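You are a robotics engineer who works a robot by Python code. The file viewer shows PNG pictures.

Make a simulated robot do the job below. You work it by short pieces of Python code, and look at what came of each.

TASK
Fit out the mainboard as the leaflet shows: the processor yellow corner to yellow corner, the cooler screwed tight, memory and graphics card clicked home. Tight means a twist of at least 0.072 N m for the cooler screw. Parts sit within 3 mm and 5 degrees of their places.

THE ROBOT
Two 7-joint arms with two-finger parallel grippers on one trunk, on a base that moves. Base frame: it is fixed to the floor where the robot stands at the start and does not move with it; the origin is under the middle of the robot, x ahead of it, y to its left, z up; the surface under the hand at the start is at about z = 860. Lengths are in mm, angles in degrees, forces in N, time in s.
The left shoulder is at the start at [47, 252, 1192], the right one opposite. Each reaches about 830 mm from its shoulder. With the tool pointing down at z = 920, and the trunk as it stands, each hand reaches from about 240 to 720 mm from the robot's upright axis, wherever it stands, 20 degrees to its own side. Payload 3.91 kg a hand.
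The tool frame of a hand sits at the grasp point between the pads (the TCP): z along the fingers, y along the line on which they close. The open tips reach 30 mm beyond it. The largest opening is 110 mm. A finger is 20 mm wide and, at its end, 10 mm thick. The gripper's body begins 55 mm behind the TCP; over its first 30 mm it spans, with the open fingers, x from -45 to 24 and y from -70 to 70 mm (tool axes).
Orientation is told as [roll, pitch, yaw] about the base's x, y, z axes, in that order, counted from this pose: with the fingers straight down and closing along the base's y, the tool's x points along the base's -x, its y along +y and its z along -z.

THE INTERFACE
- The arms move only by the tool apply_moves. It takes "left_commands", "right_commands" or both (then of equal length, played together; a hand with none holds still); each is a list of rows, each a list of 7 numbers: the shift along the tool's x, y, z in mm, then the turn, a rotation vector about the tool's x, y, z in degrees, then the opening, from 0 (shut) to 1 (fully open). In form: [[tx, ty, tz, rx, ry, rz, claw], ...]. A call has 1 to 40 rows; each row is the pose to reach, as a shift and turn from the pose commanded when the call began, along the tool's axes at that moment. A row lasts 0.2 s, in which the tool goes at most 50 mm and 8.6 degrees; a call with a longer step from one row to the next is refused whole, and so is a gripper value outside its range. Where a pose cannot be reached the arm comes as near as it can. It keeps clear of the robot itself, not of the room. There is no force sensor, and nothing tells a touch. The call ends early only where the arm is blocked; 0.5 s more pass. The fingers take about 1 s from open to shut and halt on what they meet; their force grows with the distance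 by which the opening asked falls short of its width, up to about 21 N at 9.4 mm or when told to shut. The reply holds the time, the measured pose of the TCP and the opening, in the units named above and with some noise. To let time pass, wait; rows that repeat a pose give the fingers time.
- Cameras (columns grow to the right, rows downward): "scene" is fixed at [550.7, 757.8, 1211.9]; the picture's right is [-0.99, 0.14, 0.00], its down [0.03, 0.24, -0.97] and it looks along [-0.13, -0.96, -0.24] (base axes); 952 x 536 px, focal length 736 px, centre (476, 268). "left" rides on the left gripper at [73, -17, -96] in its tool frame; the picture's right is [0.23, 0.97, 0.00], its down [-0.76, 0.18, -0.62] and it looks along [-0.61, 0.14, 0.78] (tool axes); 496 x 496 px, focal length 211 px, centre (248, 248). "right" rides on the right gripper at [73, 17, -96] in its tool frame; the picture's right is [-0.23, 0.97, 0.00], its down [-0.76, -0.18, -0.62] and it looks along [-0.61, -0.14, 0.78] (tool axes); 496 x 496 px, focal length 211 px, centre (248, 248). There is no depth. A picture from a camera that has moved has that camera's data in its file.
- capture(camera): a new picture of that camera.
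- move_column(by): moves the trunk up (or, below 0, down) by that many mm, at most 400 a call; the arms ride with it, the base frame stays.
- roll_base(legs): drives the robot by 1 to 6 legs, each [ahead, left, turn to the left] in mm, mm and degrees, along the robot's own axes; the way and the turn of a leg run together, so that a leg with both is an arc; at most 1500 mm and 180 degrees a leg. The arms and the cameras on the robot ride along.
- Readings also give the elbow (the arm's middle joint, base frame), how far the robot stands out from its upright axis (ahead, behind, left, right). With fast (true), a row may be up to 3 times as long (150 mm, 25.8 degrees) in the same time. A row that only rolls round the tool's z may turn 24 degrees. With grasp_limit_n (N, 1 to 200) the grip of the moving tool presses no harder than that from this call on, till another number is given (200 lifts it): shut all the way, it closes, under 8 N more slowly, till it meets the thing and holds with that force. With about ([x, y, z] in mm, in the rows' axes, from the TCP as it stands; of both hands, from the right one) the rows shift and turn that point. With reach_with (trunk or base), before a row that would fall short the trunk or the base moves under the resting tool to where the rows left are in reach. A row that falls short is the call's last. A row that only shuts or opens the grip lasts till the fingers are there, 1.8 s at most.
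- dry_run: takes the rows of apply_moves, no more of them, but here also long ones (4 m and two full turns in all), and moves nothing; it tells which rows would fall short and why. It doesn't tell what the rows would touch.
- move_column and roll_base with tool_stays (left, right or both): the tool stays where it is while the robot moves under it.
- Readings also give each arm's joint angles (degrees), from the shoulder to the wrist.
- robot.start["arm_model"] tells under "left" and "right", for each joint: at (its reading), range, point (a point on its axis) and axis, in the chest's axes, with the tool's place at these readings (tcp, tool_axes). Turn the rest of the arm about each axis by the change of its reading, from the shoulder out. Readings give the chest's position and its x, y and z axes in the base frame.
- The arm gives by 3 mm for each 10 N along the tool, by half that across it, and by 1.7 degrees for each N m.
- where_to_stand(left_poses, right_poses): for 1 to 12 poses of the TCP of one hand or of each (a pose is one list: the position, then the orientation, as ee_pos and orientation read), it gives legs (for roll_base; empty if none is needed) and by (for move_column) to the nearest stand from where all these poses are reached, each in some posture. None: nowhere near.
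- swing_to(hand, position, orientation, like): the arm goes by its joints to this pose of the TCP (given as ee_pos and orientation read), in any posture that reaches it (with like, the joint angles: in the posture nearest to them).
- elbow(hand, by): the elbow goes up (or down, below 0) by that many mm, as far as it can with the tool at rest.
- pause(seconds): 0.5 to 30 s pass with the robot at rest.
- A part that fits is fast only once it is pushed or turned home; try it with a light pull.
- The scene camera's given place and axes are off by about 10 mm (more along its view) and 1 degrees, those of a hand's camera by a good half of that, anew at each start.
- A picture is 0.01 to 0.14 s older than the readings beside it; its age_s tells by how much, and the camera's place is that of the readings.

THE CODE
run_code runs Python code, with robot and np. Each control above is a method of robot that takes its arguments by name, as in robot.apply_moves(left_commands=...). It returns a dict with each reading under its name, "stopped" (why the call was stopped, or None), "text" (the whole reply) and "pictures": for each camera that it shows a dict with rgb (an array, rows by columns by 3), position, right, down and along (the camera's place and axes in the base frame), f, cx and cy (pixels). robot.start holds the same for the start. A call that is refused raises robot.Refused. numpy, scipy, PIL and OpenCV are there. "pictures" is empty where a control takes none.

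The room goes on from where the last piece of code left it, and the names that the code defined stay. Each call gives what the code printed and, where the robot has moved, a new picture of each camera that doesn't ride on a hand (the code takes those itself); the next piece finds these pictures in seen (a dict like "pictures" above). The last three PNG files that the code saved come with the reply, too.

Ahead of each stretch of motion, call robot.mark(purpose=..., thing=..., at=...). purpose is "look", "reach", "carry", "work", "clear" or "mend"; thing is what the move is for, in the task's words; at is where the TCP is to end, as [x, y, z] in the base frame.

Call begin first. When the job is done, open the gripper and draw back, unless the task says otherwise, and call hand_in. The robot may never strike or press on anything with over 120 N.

Request:
begin()

```text
The code runs in /workdir/runs/start0.
t: 0.0
left_ee_pos: [429.1, 49.9, 1127.9]
left_orientation: [0.0, 0.0, 0.0]
left_gripper_width: 110.2
left_joint angles: [119.6, 21.0, -78.8, 102.0, -78.6, 102.1, -97.0]
left_elbow: [362.5, 344.6, 1247.0]
right_ee_pos: [323.2, -287.3, 1146.0]
right_orientation: [0.0, 0.0, 0.1]
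right_gripper_width: 110.0
right_joint angles: [4.1, 122.7, 36.1, 132.7, 123.7, -80.1, 54.8]
right_elbow: [124.4, -521.3, 1372.0]
trunk travel left (down, up): [-450.0, 64.0]
robot x, y, heading: [0.1, 1.1, -0.2]
stands out: [476.0, 280.0, 406.0, 600.0]
chest position: [29.0, -0.7, 1199.4]
chest axes: [[0.936, 0.0, -0.352], [0.0, 1.0, 0.0], [0.352, 0.0, 0.936]]
at 0 s; pictures: scene
```

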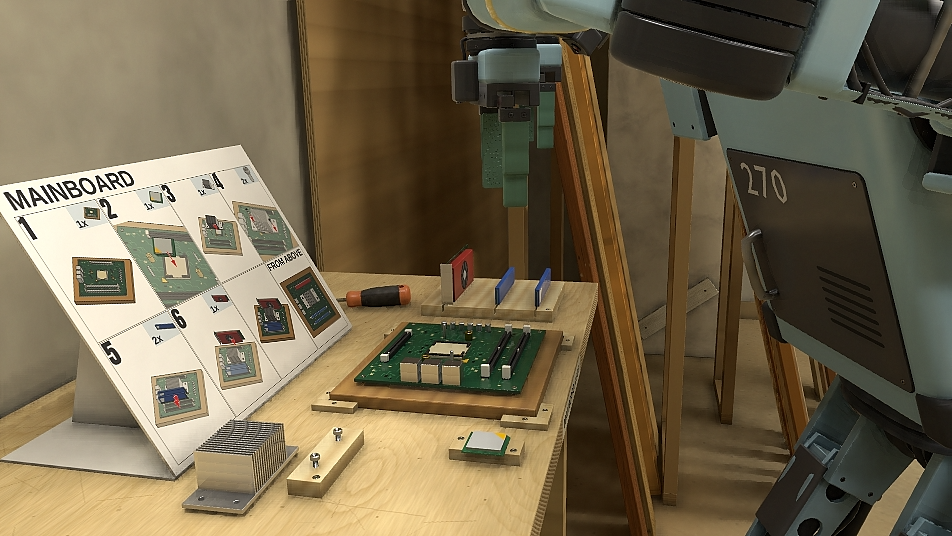

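```python
from PIL import Image
import json
print(robot.start.keys())
print(robot.start['arm_model'])
pics={}
for c in ['scene','left','right']:
    r=robot.capture(camera=c)
    p=r['pictures'][c]
    pics[c]=p
    print(c,{k:v for k,v in p.items() if k!='rgb'})
    im=Image.fromarray(p['rgb'])
    im.resize((im.width*2,im.height*2),Image.LANCZOS).save(f'{c}0.png')
print(r['text'])
```

```text
dict_keys(['stopped', 'text', 't', 'left_ee_pos', 'left_orientation', 'left_gripper_width', 'left_joint angles', 'left_elbow', 'right_ee_pos', 'right_orientation', 'right_gripper_width', 'right_joint angles', 'right_elbow', 'trunk travel left (down, up)', 'robot x, y, heading', 'stands out', 'chest position', 'chest axes', 'pictures', 'arm_model'])
{'left': {'at': [119.61, 21.03, -78.84, 101.99, -78.56, 102.14, -96.99], 'range': [[-66.0, 170.0], [-23.0, 147.0], [-147.0, 147.0], [2.0, 144.0], [-164.0, 164.0], [-115.0, 115.0], [-172.0, 172.0]], 'point': [[20.0, 182.0, 0.0], [20.0, 252.0, 0.0], [101.0, 287.8, 46.0], [296.4, 344.0, 163.7], [325.2, 253.4, 202.9], [333.0, 50.7, 252.8], [352.3, 50.7, 201.4]], 'axis': [[0.0, -1.0, 0.0], [-0.4941, 0.0, 0.8694], [-0.8115, -0.3589, -0.4612], [0.5451, -0.1807, -0.8186], [-0.0373, 0.9703, -0.239], [0.929, 0.1218, 0.3494], [-0.3521, 0.0002, 0.936]], 'slides': [False, False, False, False, False, False, False], 'tcp': [399.9, 50.7, 75.0], 'tool_axes': [[-0.936, -0.0001, -0.3521], [0.0, 1.0, -0.0002], [0.3521, -0.0002, -0.936]]}, 'right': {'at': [4.06, 122.75, 36.11, 132.66, 123.7, -80.12, 54.78], 'range': [[-66.0, 170.0], [-23.0, 147.0], [-147.0, 147.0], [2.0, 144.0], [-164.0, 164.0], [-115.0, 115.0], [-172.0, 172.0]], 'point': [[20.0, -182.0, 0.0], [20.0, -252.0, 0.0], [16.2, -336.0, 53.9], [30.4, -522.3, 196.1], [103.5, -455.3, 223.2], [227.3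, -287.3, 231.5], [246.7, -287.3, 180.1]], 'axis': [[0.0, -1.0, 0.0], [-0.9975, 0.0, -0.0708], [-0.0383, -0.8411, 0.5396], [-0.636, 0.437, 0.6361], [0.5928, 0.8044, 0.04], [0.7639, -0.5773, 0.2883], [0.3529, -0.0002, -0.9356]], 'slides': [False, False, False, False, False, False, False], 'tcp': [294.4, -287.3, 53.8], 'tool_axes': [[-0.9356, 0.0007, -0.3529], [0.0008, 1.0, 0.0001], [0.3529, -0.0002, -0.9356]]}}
scene {'position': array([ 550.7,  757.8, 1211.9]), 'right': array([-0.9908,  0.1352,  0.    ]), 'down': array([ 0.0326,  0.2391, -0.9704]), 'along': array([-0.1312, -0.9615, -0.2414]), 'f': 736.3, 'cx': 476.0, 'cy': 268.0, 'age_s': 0.045}
left {'position': array([ 355. ,   34.6, 1224. ]), 'right': array([-0.2266,  0.974 , -0.0012]), 'down': array([0.7616, 0.178 , 0.6232]), 'along': array([ 0.6072,  0.1403, -0.7821]), 'f': 211.3, 'cx': 248.0, 'cy': 248.0, 'age_s': 0.039}
right {'position': array([ 249.9, -271.7, 1242.1]), 'right': array([ 2.282e-01,  9.736e-01, -3.000e-04]), 'down': array([ 0.7611, -0.1783,  0.6237]), 'along': array([ 0.6072, -0.1426, -0.7816]), 'f': 211.3, 'cx': 248.0, 'cy': 248.0, 'age_s': 0.021}
taken
at 0 s; pictures: scene0.png, left0.png, right0.png
```

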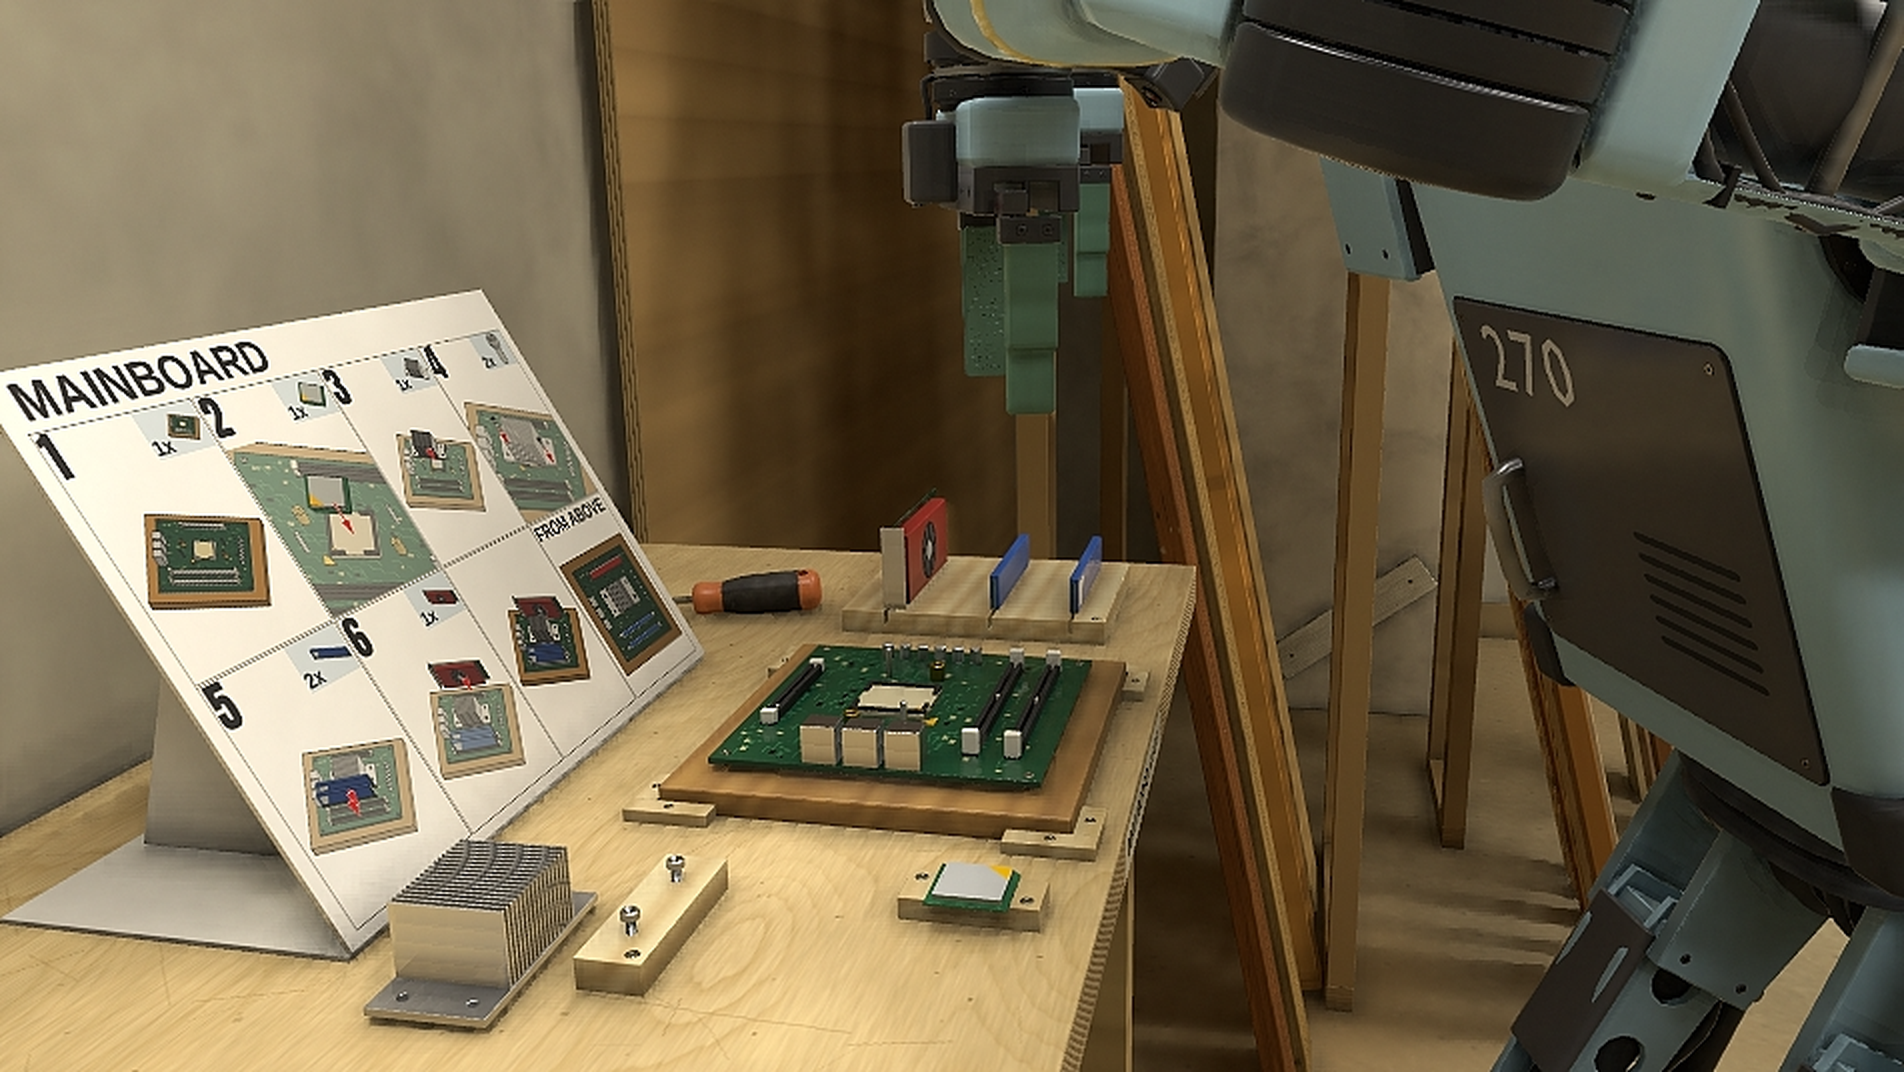

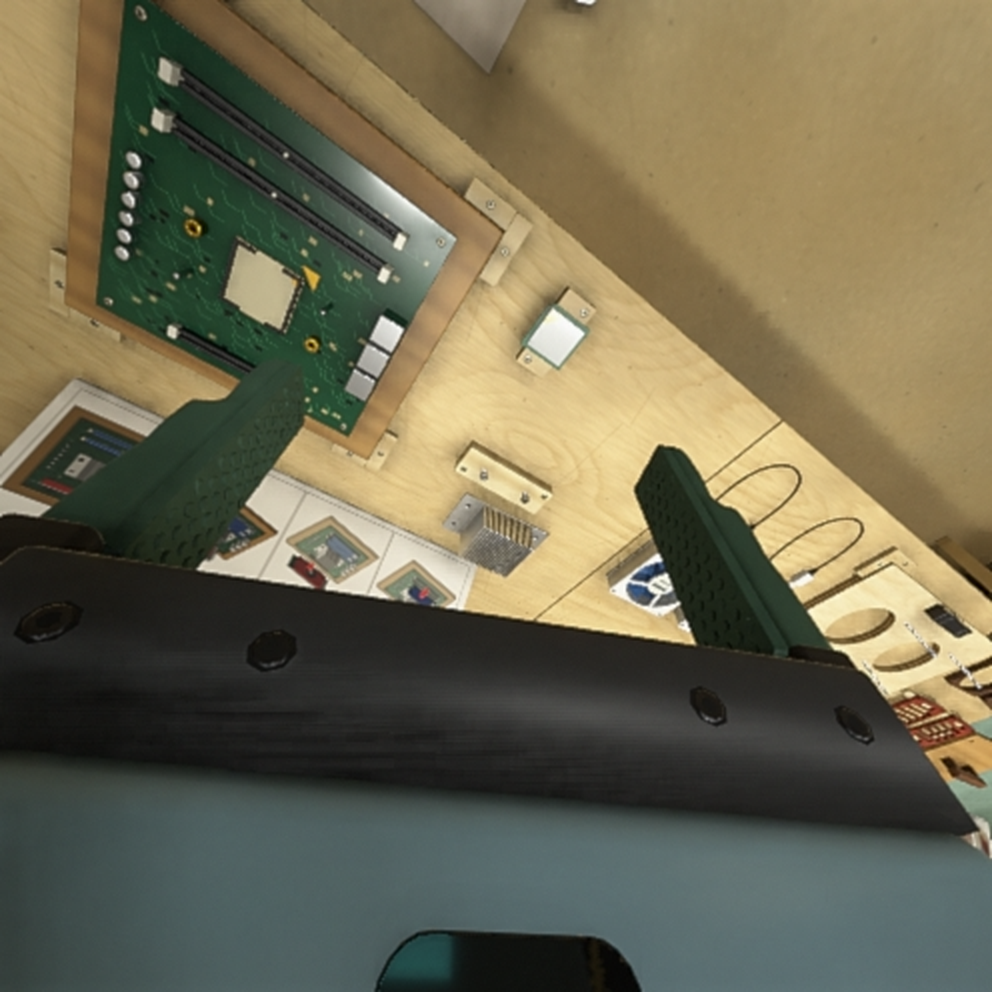

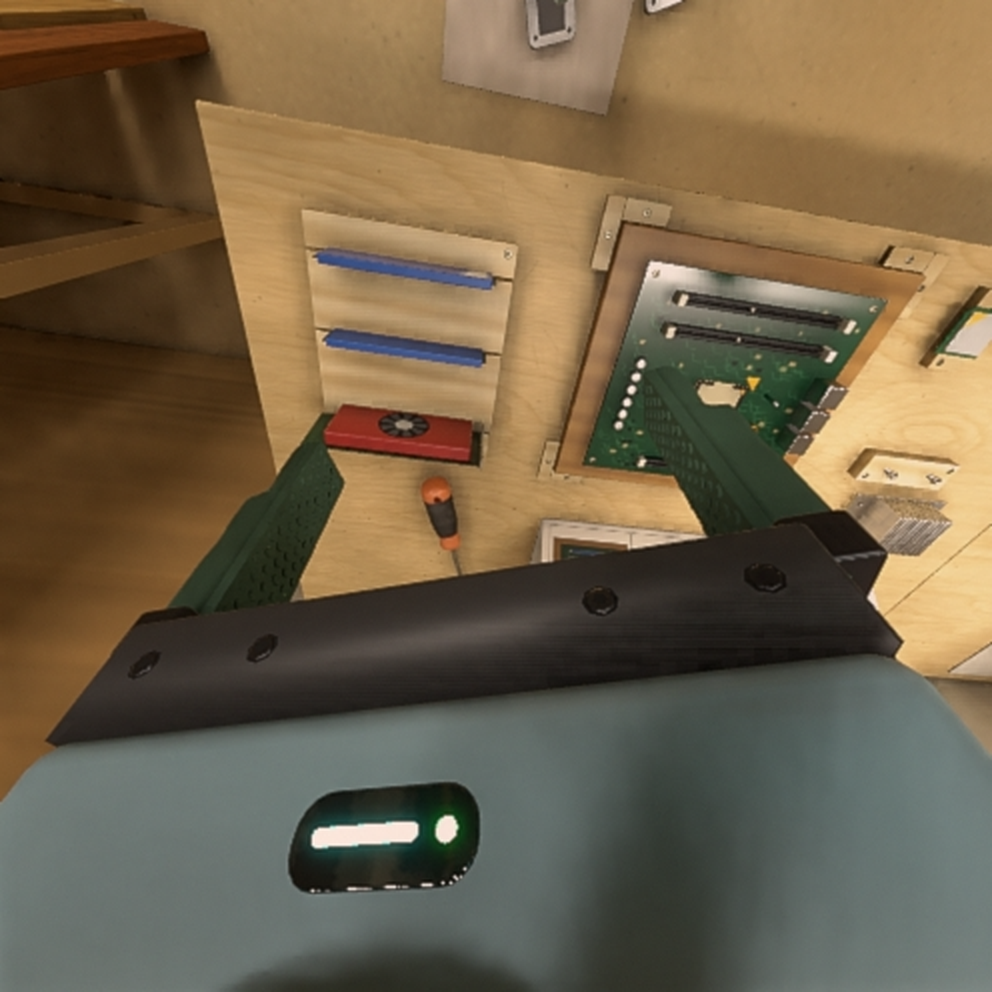

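```python
import cv2
def avg(c,n=6):
    ps=[robot.capture(camera=c)['pictures'][c] for i in range(n)]
    p=dict(ps[-1]); p['rgb']=np.mean([q['rgb'].astype(float) for q in ps],0).round().astype(np.uint8)
    for k in ['position','right','down','along']:
        p[k]=np.mean([q[k] for q in ps],0)
    return p
def crop(p,box,s,name,grid=0):
    rgb=p['rgb'] if isinstance(p,dict) else p
    x0,y0,x1,y1=box
    im=cv2.resize(rgb[y0:y1,x0:x1],None,fx=s,fy=s,interpolation=cv2.INTER_CUBIC)
    im=np.ascontiguousarray(im)
    if grid:
        for x in range((x0//grid+1)*grid,x1,grid):
            X=int((x-x0+0.5)*s); cv2.line(im,(X,0),(X,8),(255,0,255),1); cv2.putText(im,str(x),(X-12,20),0,0.4,(255,0,255),1)
        for y in range((y0//grid+1)*grid,y1,grid):
            Y=int((y-y0+0.5)*s); cv2.line(im,(0,Y),(8,Y),(255,0,255),1); cv2.putText(im,str(y),(10,Y+4),0,0.4,(255,0,255),1)
    Image.fromarray(im).save(name)
S0=avg('scene');L0=avg('left');R0=avg('right')
crop(S0,(0,140,360,480),4,'a.png')
crop(S0,(300,230,610,440),5,'b.png',20)
crop(S0,(170,400,550,536),4,'c.png',20)
```

```text
at 0 s; pictures: a.png, b.png, c.png
```

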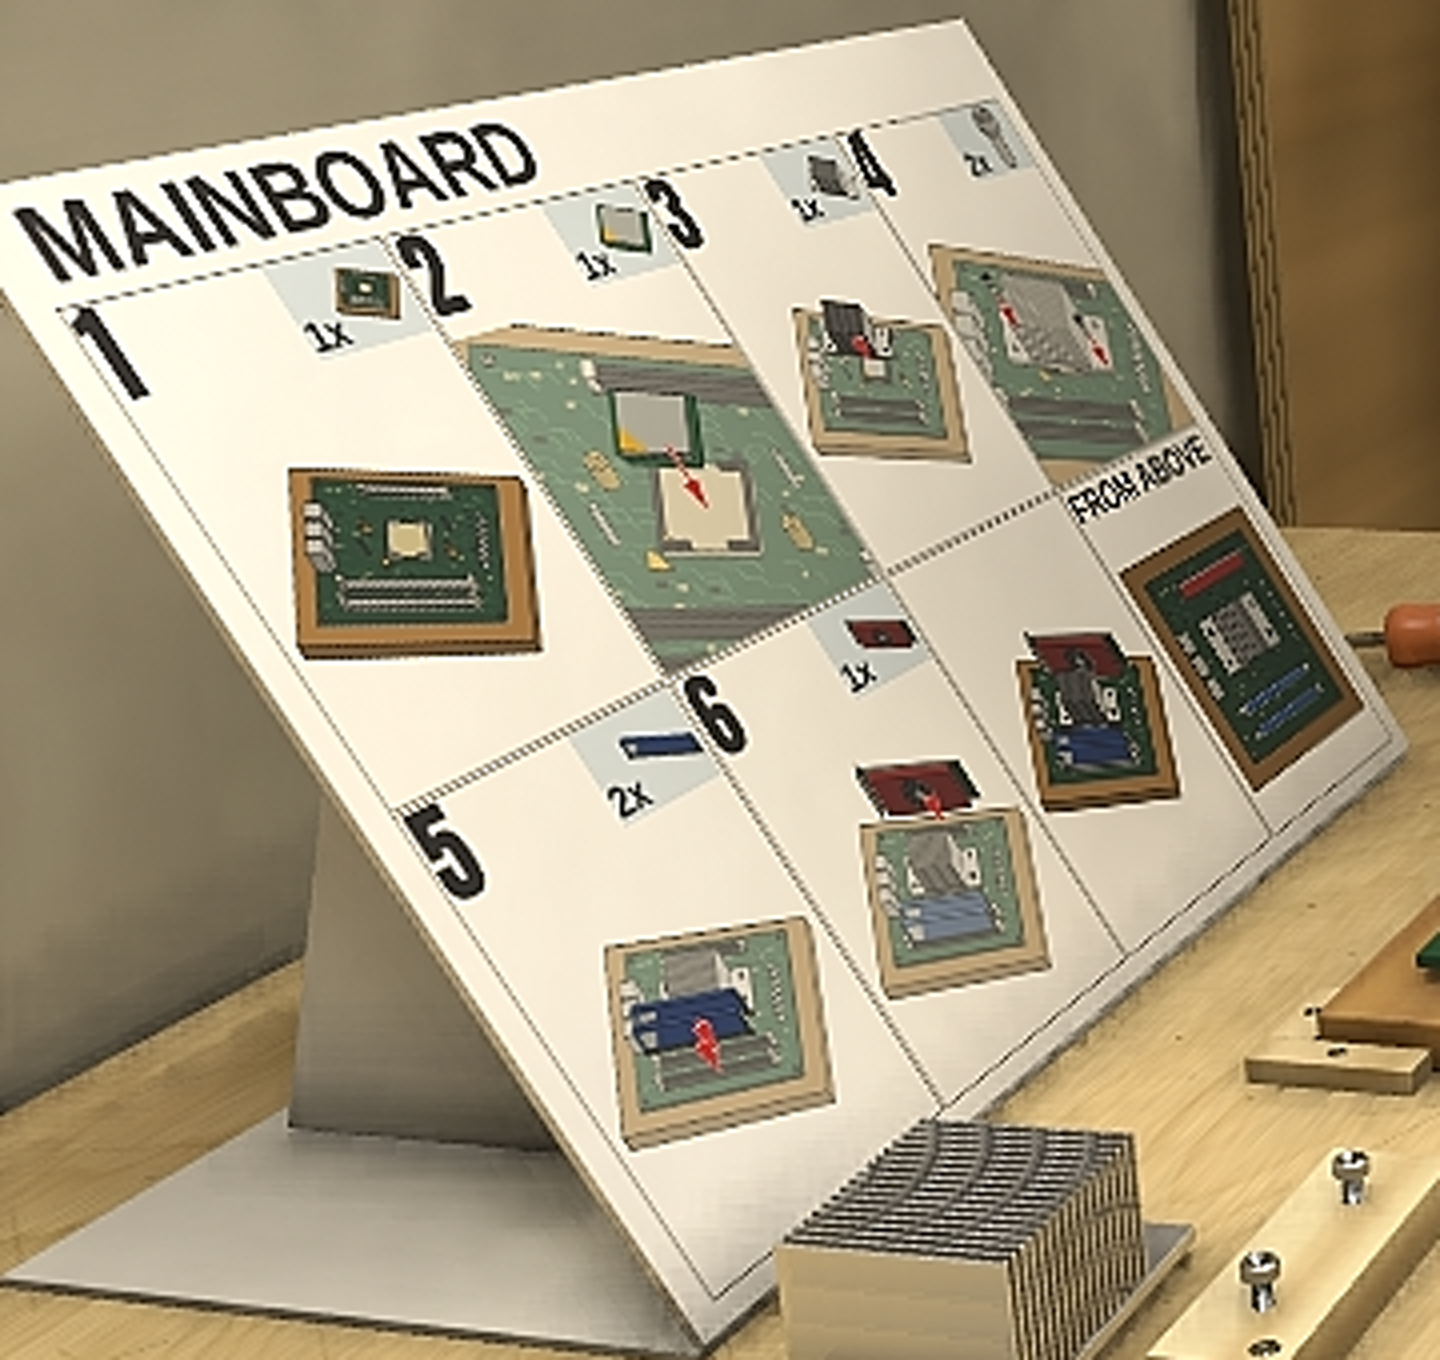

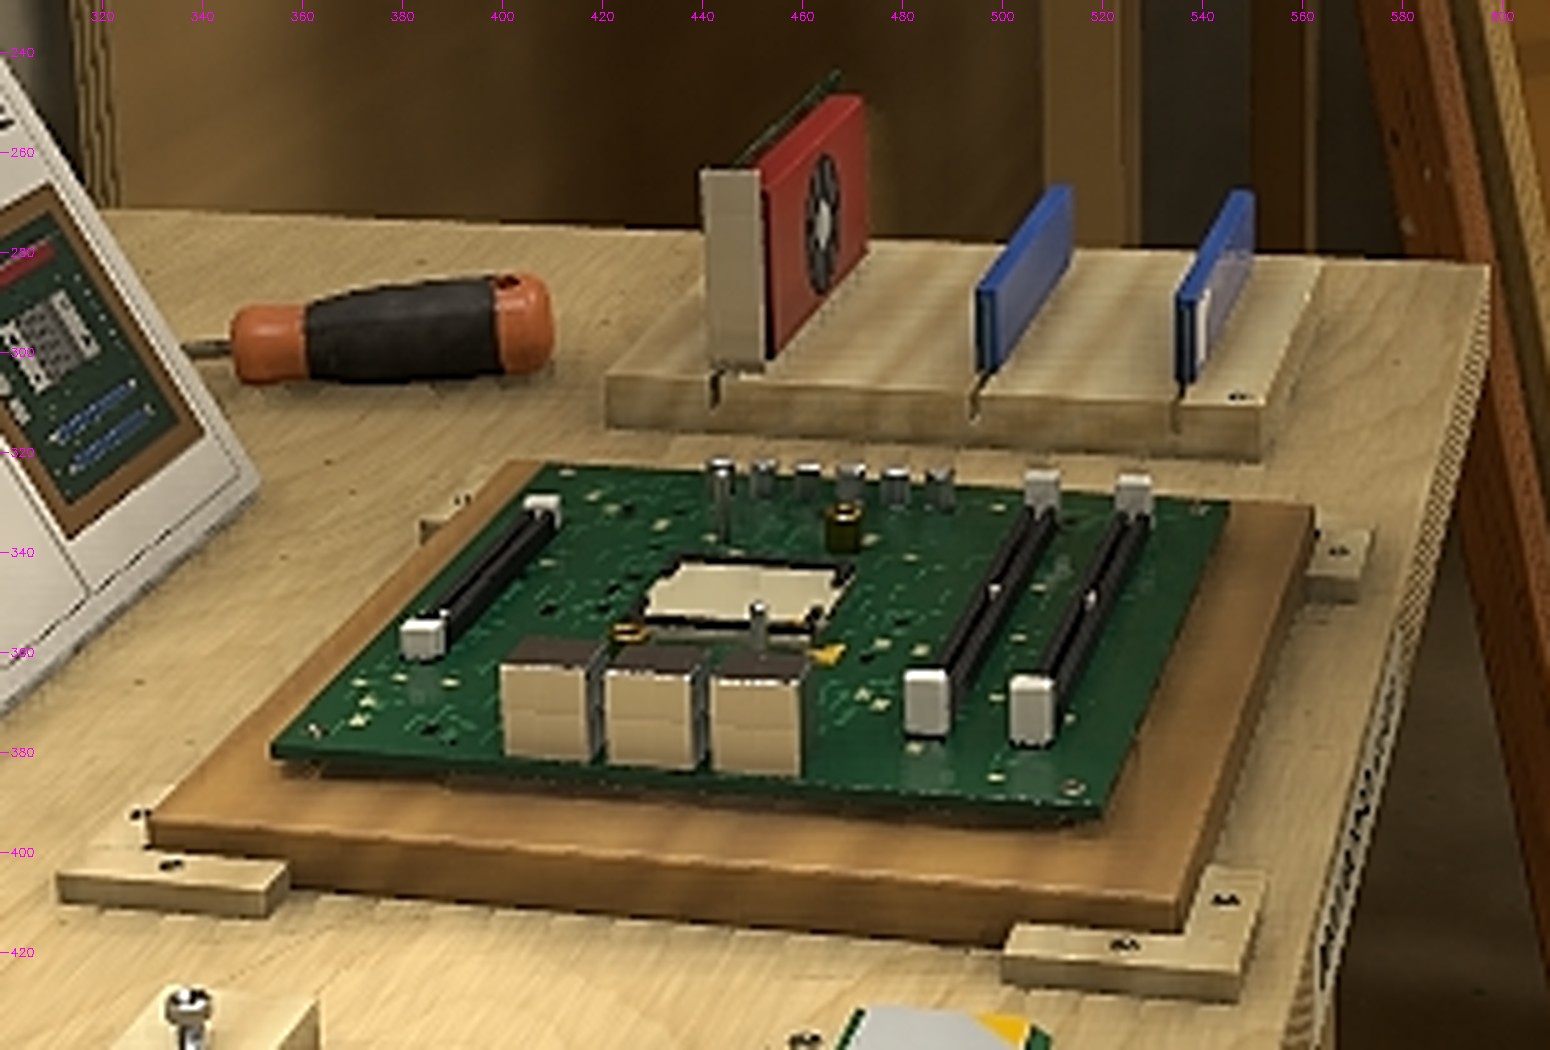

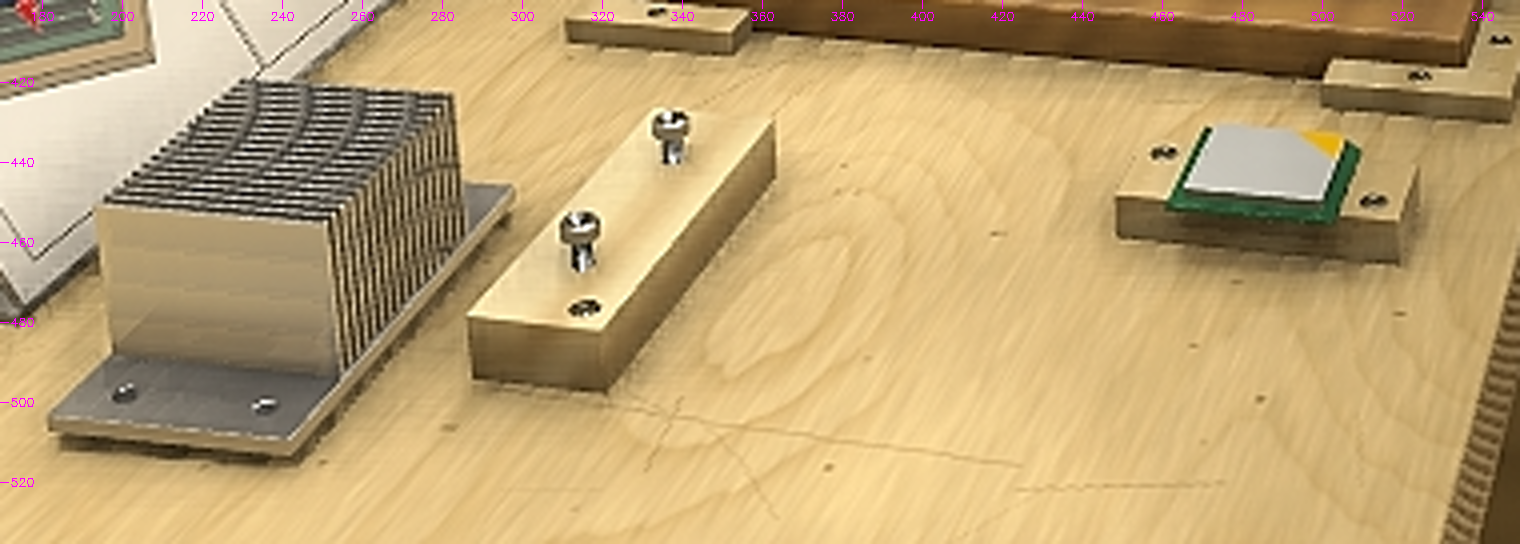

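```python
crop(L0,(20,0,310,300),5,'a.png',20)
crop(R0,(140,80,496,300),4,'b.png',20)
# rectify leaflet
src=np.float32([[14.5,217],[248,165],[348,324],[178,464]])
dst=np.float32([[0,0],[1600,0],[1600,1000],[0,1000]])
H=cv2.getPerspectiveTransform(src,dst)
Image.fromarray(cv2.warpPerspective(S0['rgb'],H,(1600,1000),flags=cv2.INTER_CUBIC)).save('c.png')
```

```text
at 0 s; pictures: a.png, b.png, c.png
```

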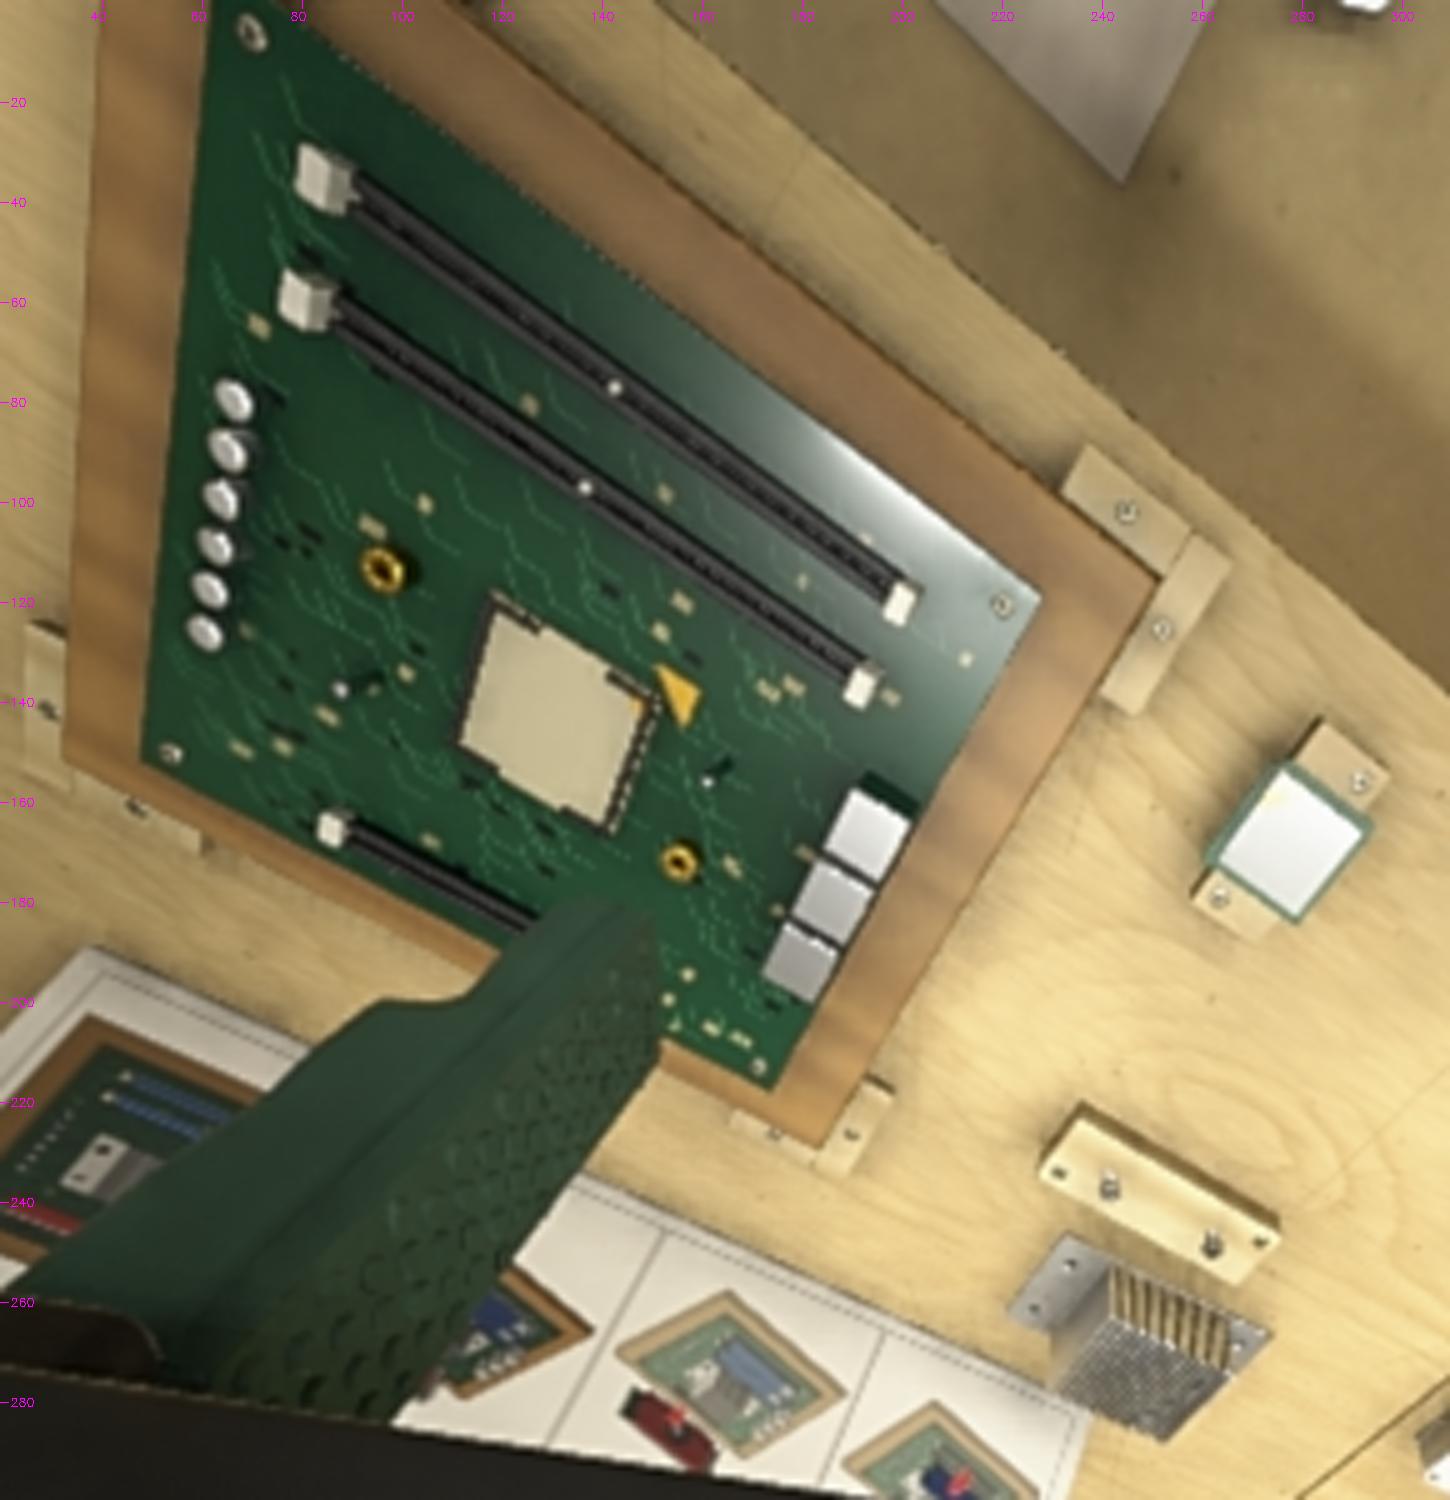

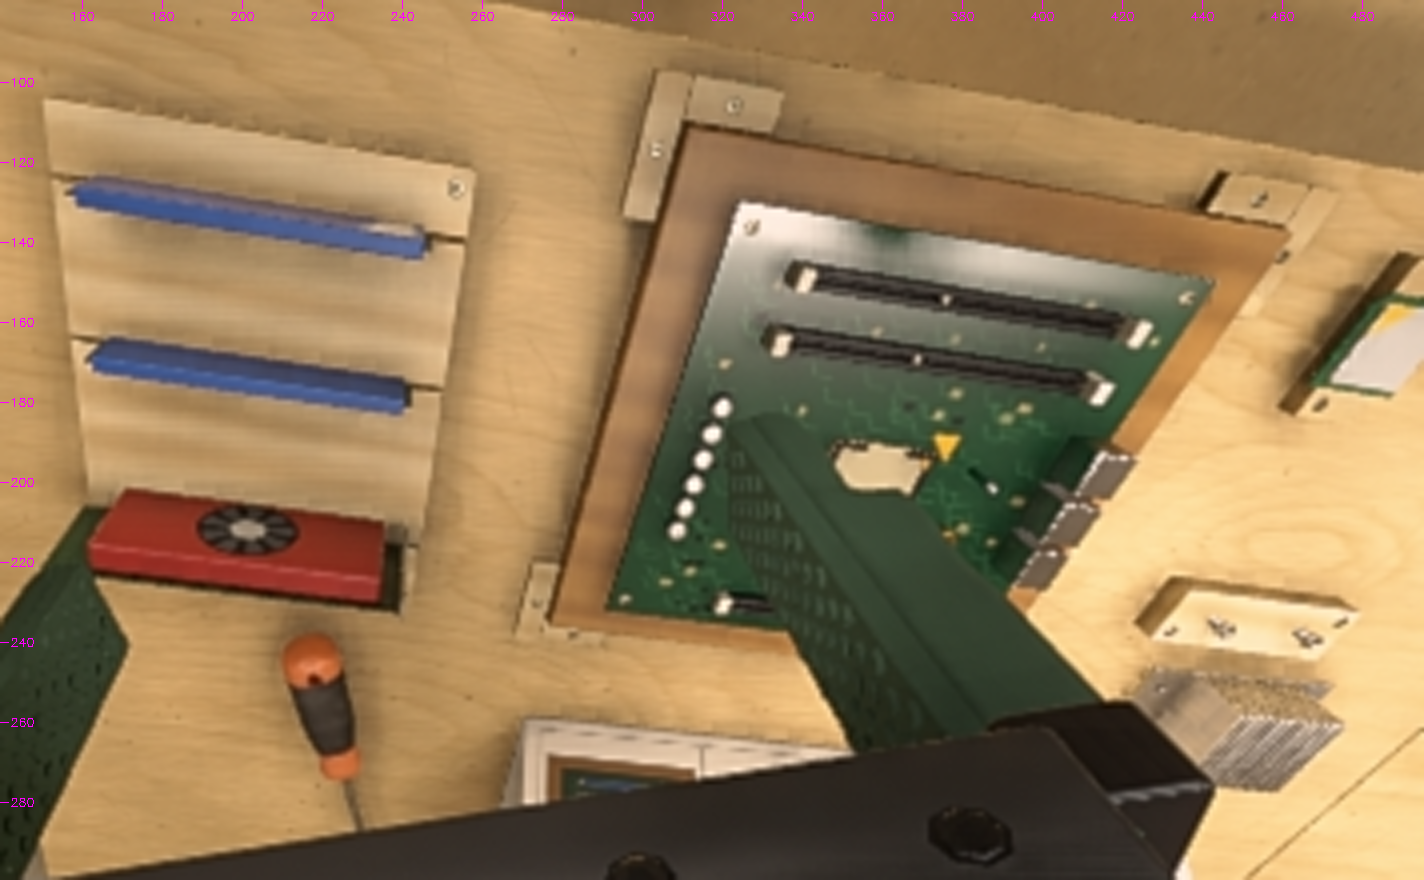

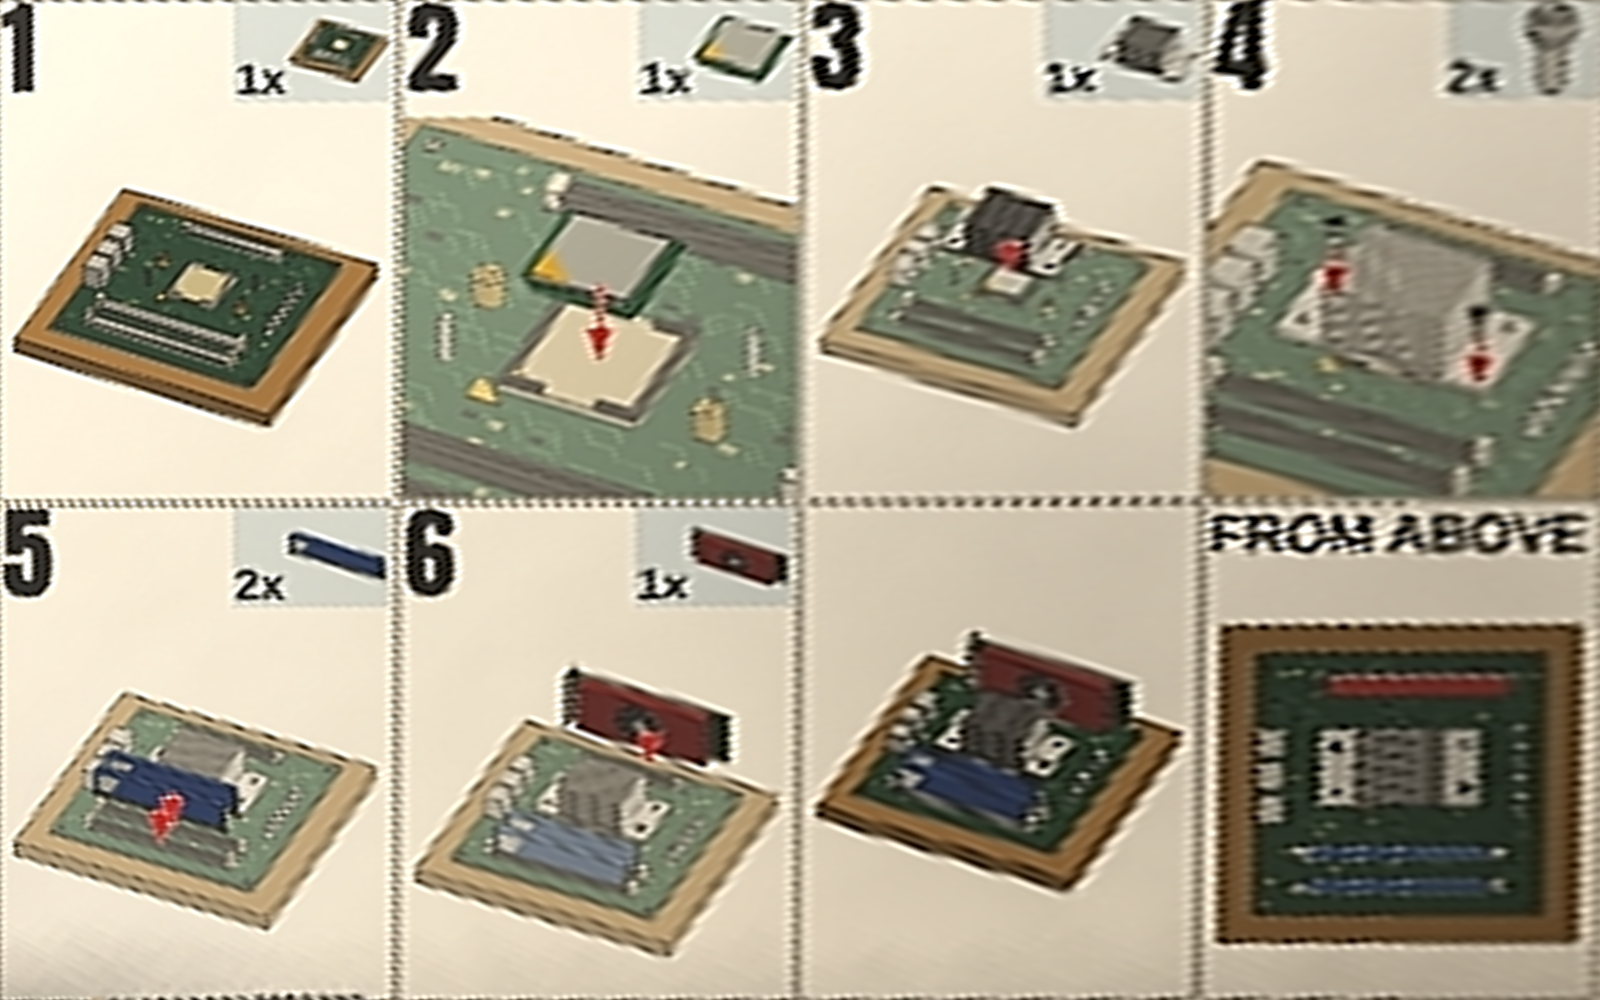

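```python
from scipy.spatial.transform import Rotation as Rot
from scipy.optimize import least_squares
np.set_printoptions(precision=2,suppress=True,linewidth=160)
def ray(p,u,v):
    d=p['along']+p['right']*(u-p['cx'])/p['f']+p['down']*(v-p['cy'])/p['f']
    return p['position'],d/np.linalg.norm(d)
def onz(p,u,v,z):
    o,d=ray(p,u,v); return o+d*(z-o[2])/d[2]
def proj(p,X):
    q=np.asarray(X,float)-p['position']
    z=q@p['along']
    return np.stack([p['cx']+p['f']*(q@p['right'])/z,p['cy']+p['f']*(q@p['down'])/z],-1)
def tri(obs):
    A=np.zeros((3,3));b=np.zeros(3)
    for p,u,v in obs:
        o,d=ray(p,u,v);M=np.eye(3)-np.outer(d,d);A+=M;b+=M@o
    X=np.linalg.solve(A,b)
    return X,[np.round(proj(p,X)-[u,v],1) for p,u,v in obs]
def ortho(p,z,xr,yr,s,name=None,grid=20):
    # top view: image up=+x, image left=+y
    xs=np.arange(xr[1],xr[0],-1/s); ys=np.arange(yr[1],yr[0],-1/s)
    X=np.stack(np.broadcast_arrays(xs[:,None],ys[None,:],z),-1)
    uv=proj(p,X).astype(np.float32)
    im=cv2.remap(p['rgb'],uv[...,0]-0.5,uv[...,1]-0.5,cv2.INTER_CUBIC)
    if grid:
        for x in range(int(np.ceil(xr[0]/grid))*grid,int(xr[1]),grid):
            Y=int((xr[1]-x)*s); cv2.line(im,(0,Y),(8,Y),(255,0,255),1); cv2.putText(im,str(x),(10,Y+4),0,0.4,(255,0,255),1)
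        for y in range(int(np.ceil(yr[0]/grid))*grid,int(yr[1]),grid):
            Xp=int((yr[1]-y)*s); cv2.line(im,(Xp,0),(Xp,8),(255,0,255),1); cv2.putText(im,str(y),(Xp-12,20),0,0.4,(255,0,255),1)
    if name: Image.fromarray(im).save(name)
    return im
F={'bs_NR':[(S0,539.5,331.5),(L0,70,6.5),(R0,328,136.5)],
'bs_NL':[(S0,514.5,387.5),(L0,220.5,121),(R0,436.5,154.5)],
'bs_FR':[(S0,413,324),(L0,54,150.5),(R0,296.5,229.5)],
'bs_FL':[(S0,363,376),(L0,171.5,213)],
'key1':[(S0,518,349.5),(L0,143,77.5),(R0,376.5,155)],
'key2':[(S0,498.5,348),(L0,137,97.5),(R0,369.5,169.5)],
'pinL':[(S0,451.5,351),(L0,161.5,156),(R0,388,202)],
'pinR':[(S0,444,323),(L0,88,138)],
'soR':[(S0,468.5,331.5),(L0,96.5,114)],
'soL':[(S0,425.5,356),(L0,155.5,172.5)],
'scr1':[(S0,337.5,430),(L0,241.5,237.5),(R0,446,237)],
'scr2':[(S0,315,455),(L0,262.5,249.5),(R0,467.5,240)],
'cpuY':[(S0,505,433.5),(L0,277.5,153.5)],
'rackscrew':[(S0,548,309.5),(R0,253.5,127)],
'blk1':[(S0,545,410),(L0,245.5,102.5),(R0,454.5,130)],
'blk2':[(S0,525,419),(L0,252,126),(R0,460,144)],
'blk3':[(S0,568,340),(R0,323.5,106)],
'cb1':[(S0,513,450),(L0,292,156)],
'cb2':[(S0,461,438),(L0,264,180),(R0,470,181)],
'hole':[(S0,401.5,286.5),(R0,218.5,249.5)],
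}
for k,o in F.items(): print(k,*tri(o))
ortho(L0,880,(280,660),(-200,320),3,'a.png')
ortho(R0,880,(280,720),(-480,100),2.5,'b.png')
```

```text
bs_NR [ 339.85 -167.34  887.35] [array([-1.5,  0.8]), array([-2.5,  0.7]), array([ 1.5, -2.7])]
bs_NL [407.79   4.61 883.09] [array([-2.9,  0.8]), array([-1.8, -0.4]), array([ 2.8, -2.4])]
bs_FR [ 503.63 -230.9   884.87] [array([1.1, 0.5]), array([0.2, 0.9]), array([-0.2,  0.2])]
bs_FL [572.97 -59.03 881.1 ] [array([-0.1, -0. ]), array([ 0. , -0.1])]
key1 [383.5 -94.1 890.8] [array([-1.5,  0.6]), array([-1.9,  0.7]), array([ 1.7, -2.4])]
key2 [ 405.88 -102.69  890.84] [array([-0.9,  0.6]), array([-1.4,  0.4]), array([ 1.1, -1.4])]
pinL [468.23 -69.79 902.1 ] [array([-0.7,  0.6]), array([-1.2,  0.2]), array([ 1. , -0.8])]
pinR [ 466.24 -164.29  906.37] [array([0.9, 0.5]), array([-0.3,  1. ])]
soR [ 435.54 -152.    897.57] [array([0.7, 0.3]), array([-0.2,  0.8])]
soL [497.83 -80.37 893.93] [array([0.1, 0.1]), array([-0.,  0.])]
scr1 [597.42  76.28 880.13] [array([-1.3,  0.1]), array([-0.5, -0.6]), array([ 0.9, -0.1])]
scr2 [616.56 124.58 880.19] [array([-2.3, -0.2]), array([-0.7, -1. ]), array([ 1.5, -0.1])]
cpuY [431.87  99.04 876.48] [array([-0.1,  0. ]), array([ 0. , -0.1])]
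rackscrew [ 303.07 -275.76  885.12] [array([-1.6, -0.3]), array([ 0.1, -1.9])]
blk1 [380.32  33.67 867.31] [array([-3.9,  1. ]), array([-2. , -0.4]), array([ 3.9, -3.5])]
blk2 [405.71  49.86 866.45] [array([-3.9,  0.6]), array([-1.4, -0.7]), array([ 3.2, -2.8])]
blk3 [ 300.7  -170.91  873.5 ] [array([-2.7, -0.2]), array([ 0.7, -3.1])]
cb1 [429.85 123.78 871.64] [array([-1.6, -0.3]), array([ 0.5, -0.9])]
cb2 [478.28  88.61 869.19] [array([-3.7,  0.3]), array([-1.3, -1. ]), array([ 2.8, -1.6])]
hole [ 513.12 -398.16  893.41] [array([1. , 0.9]), array([-0.,  1.])]
at 0 s; pictures: a.png, b.png
```

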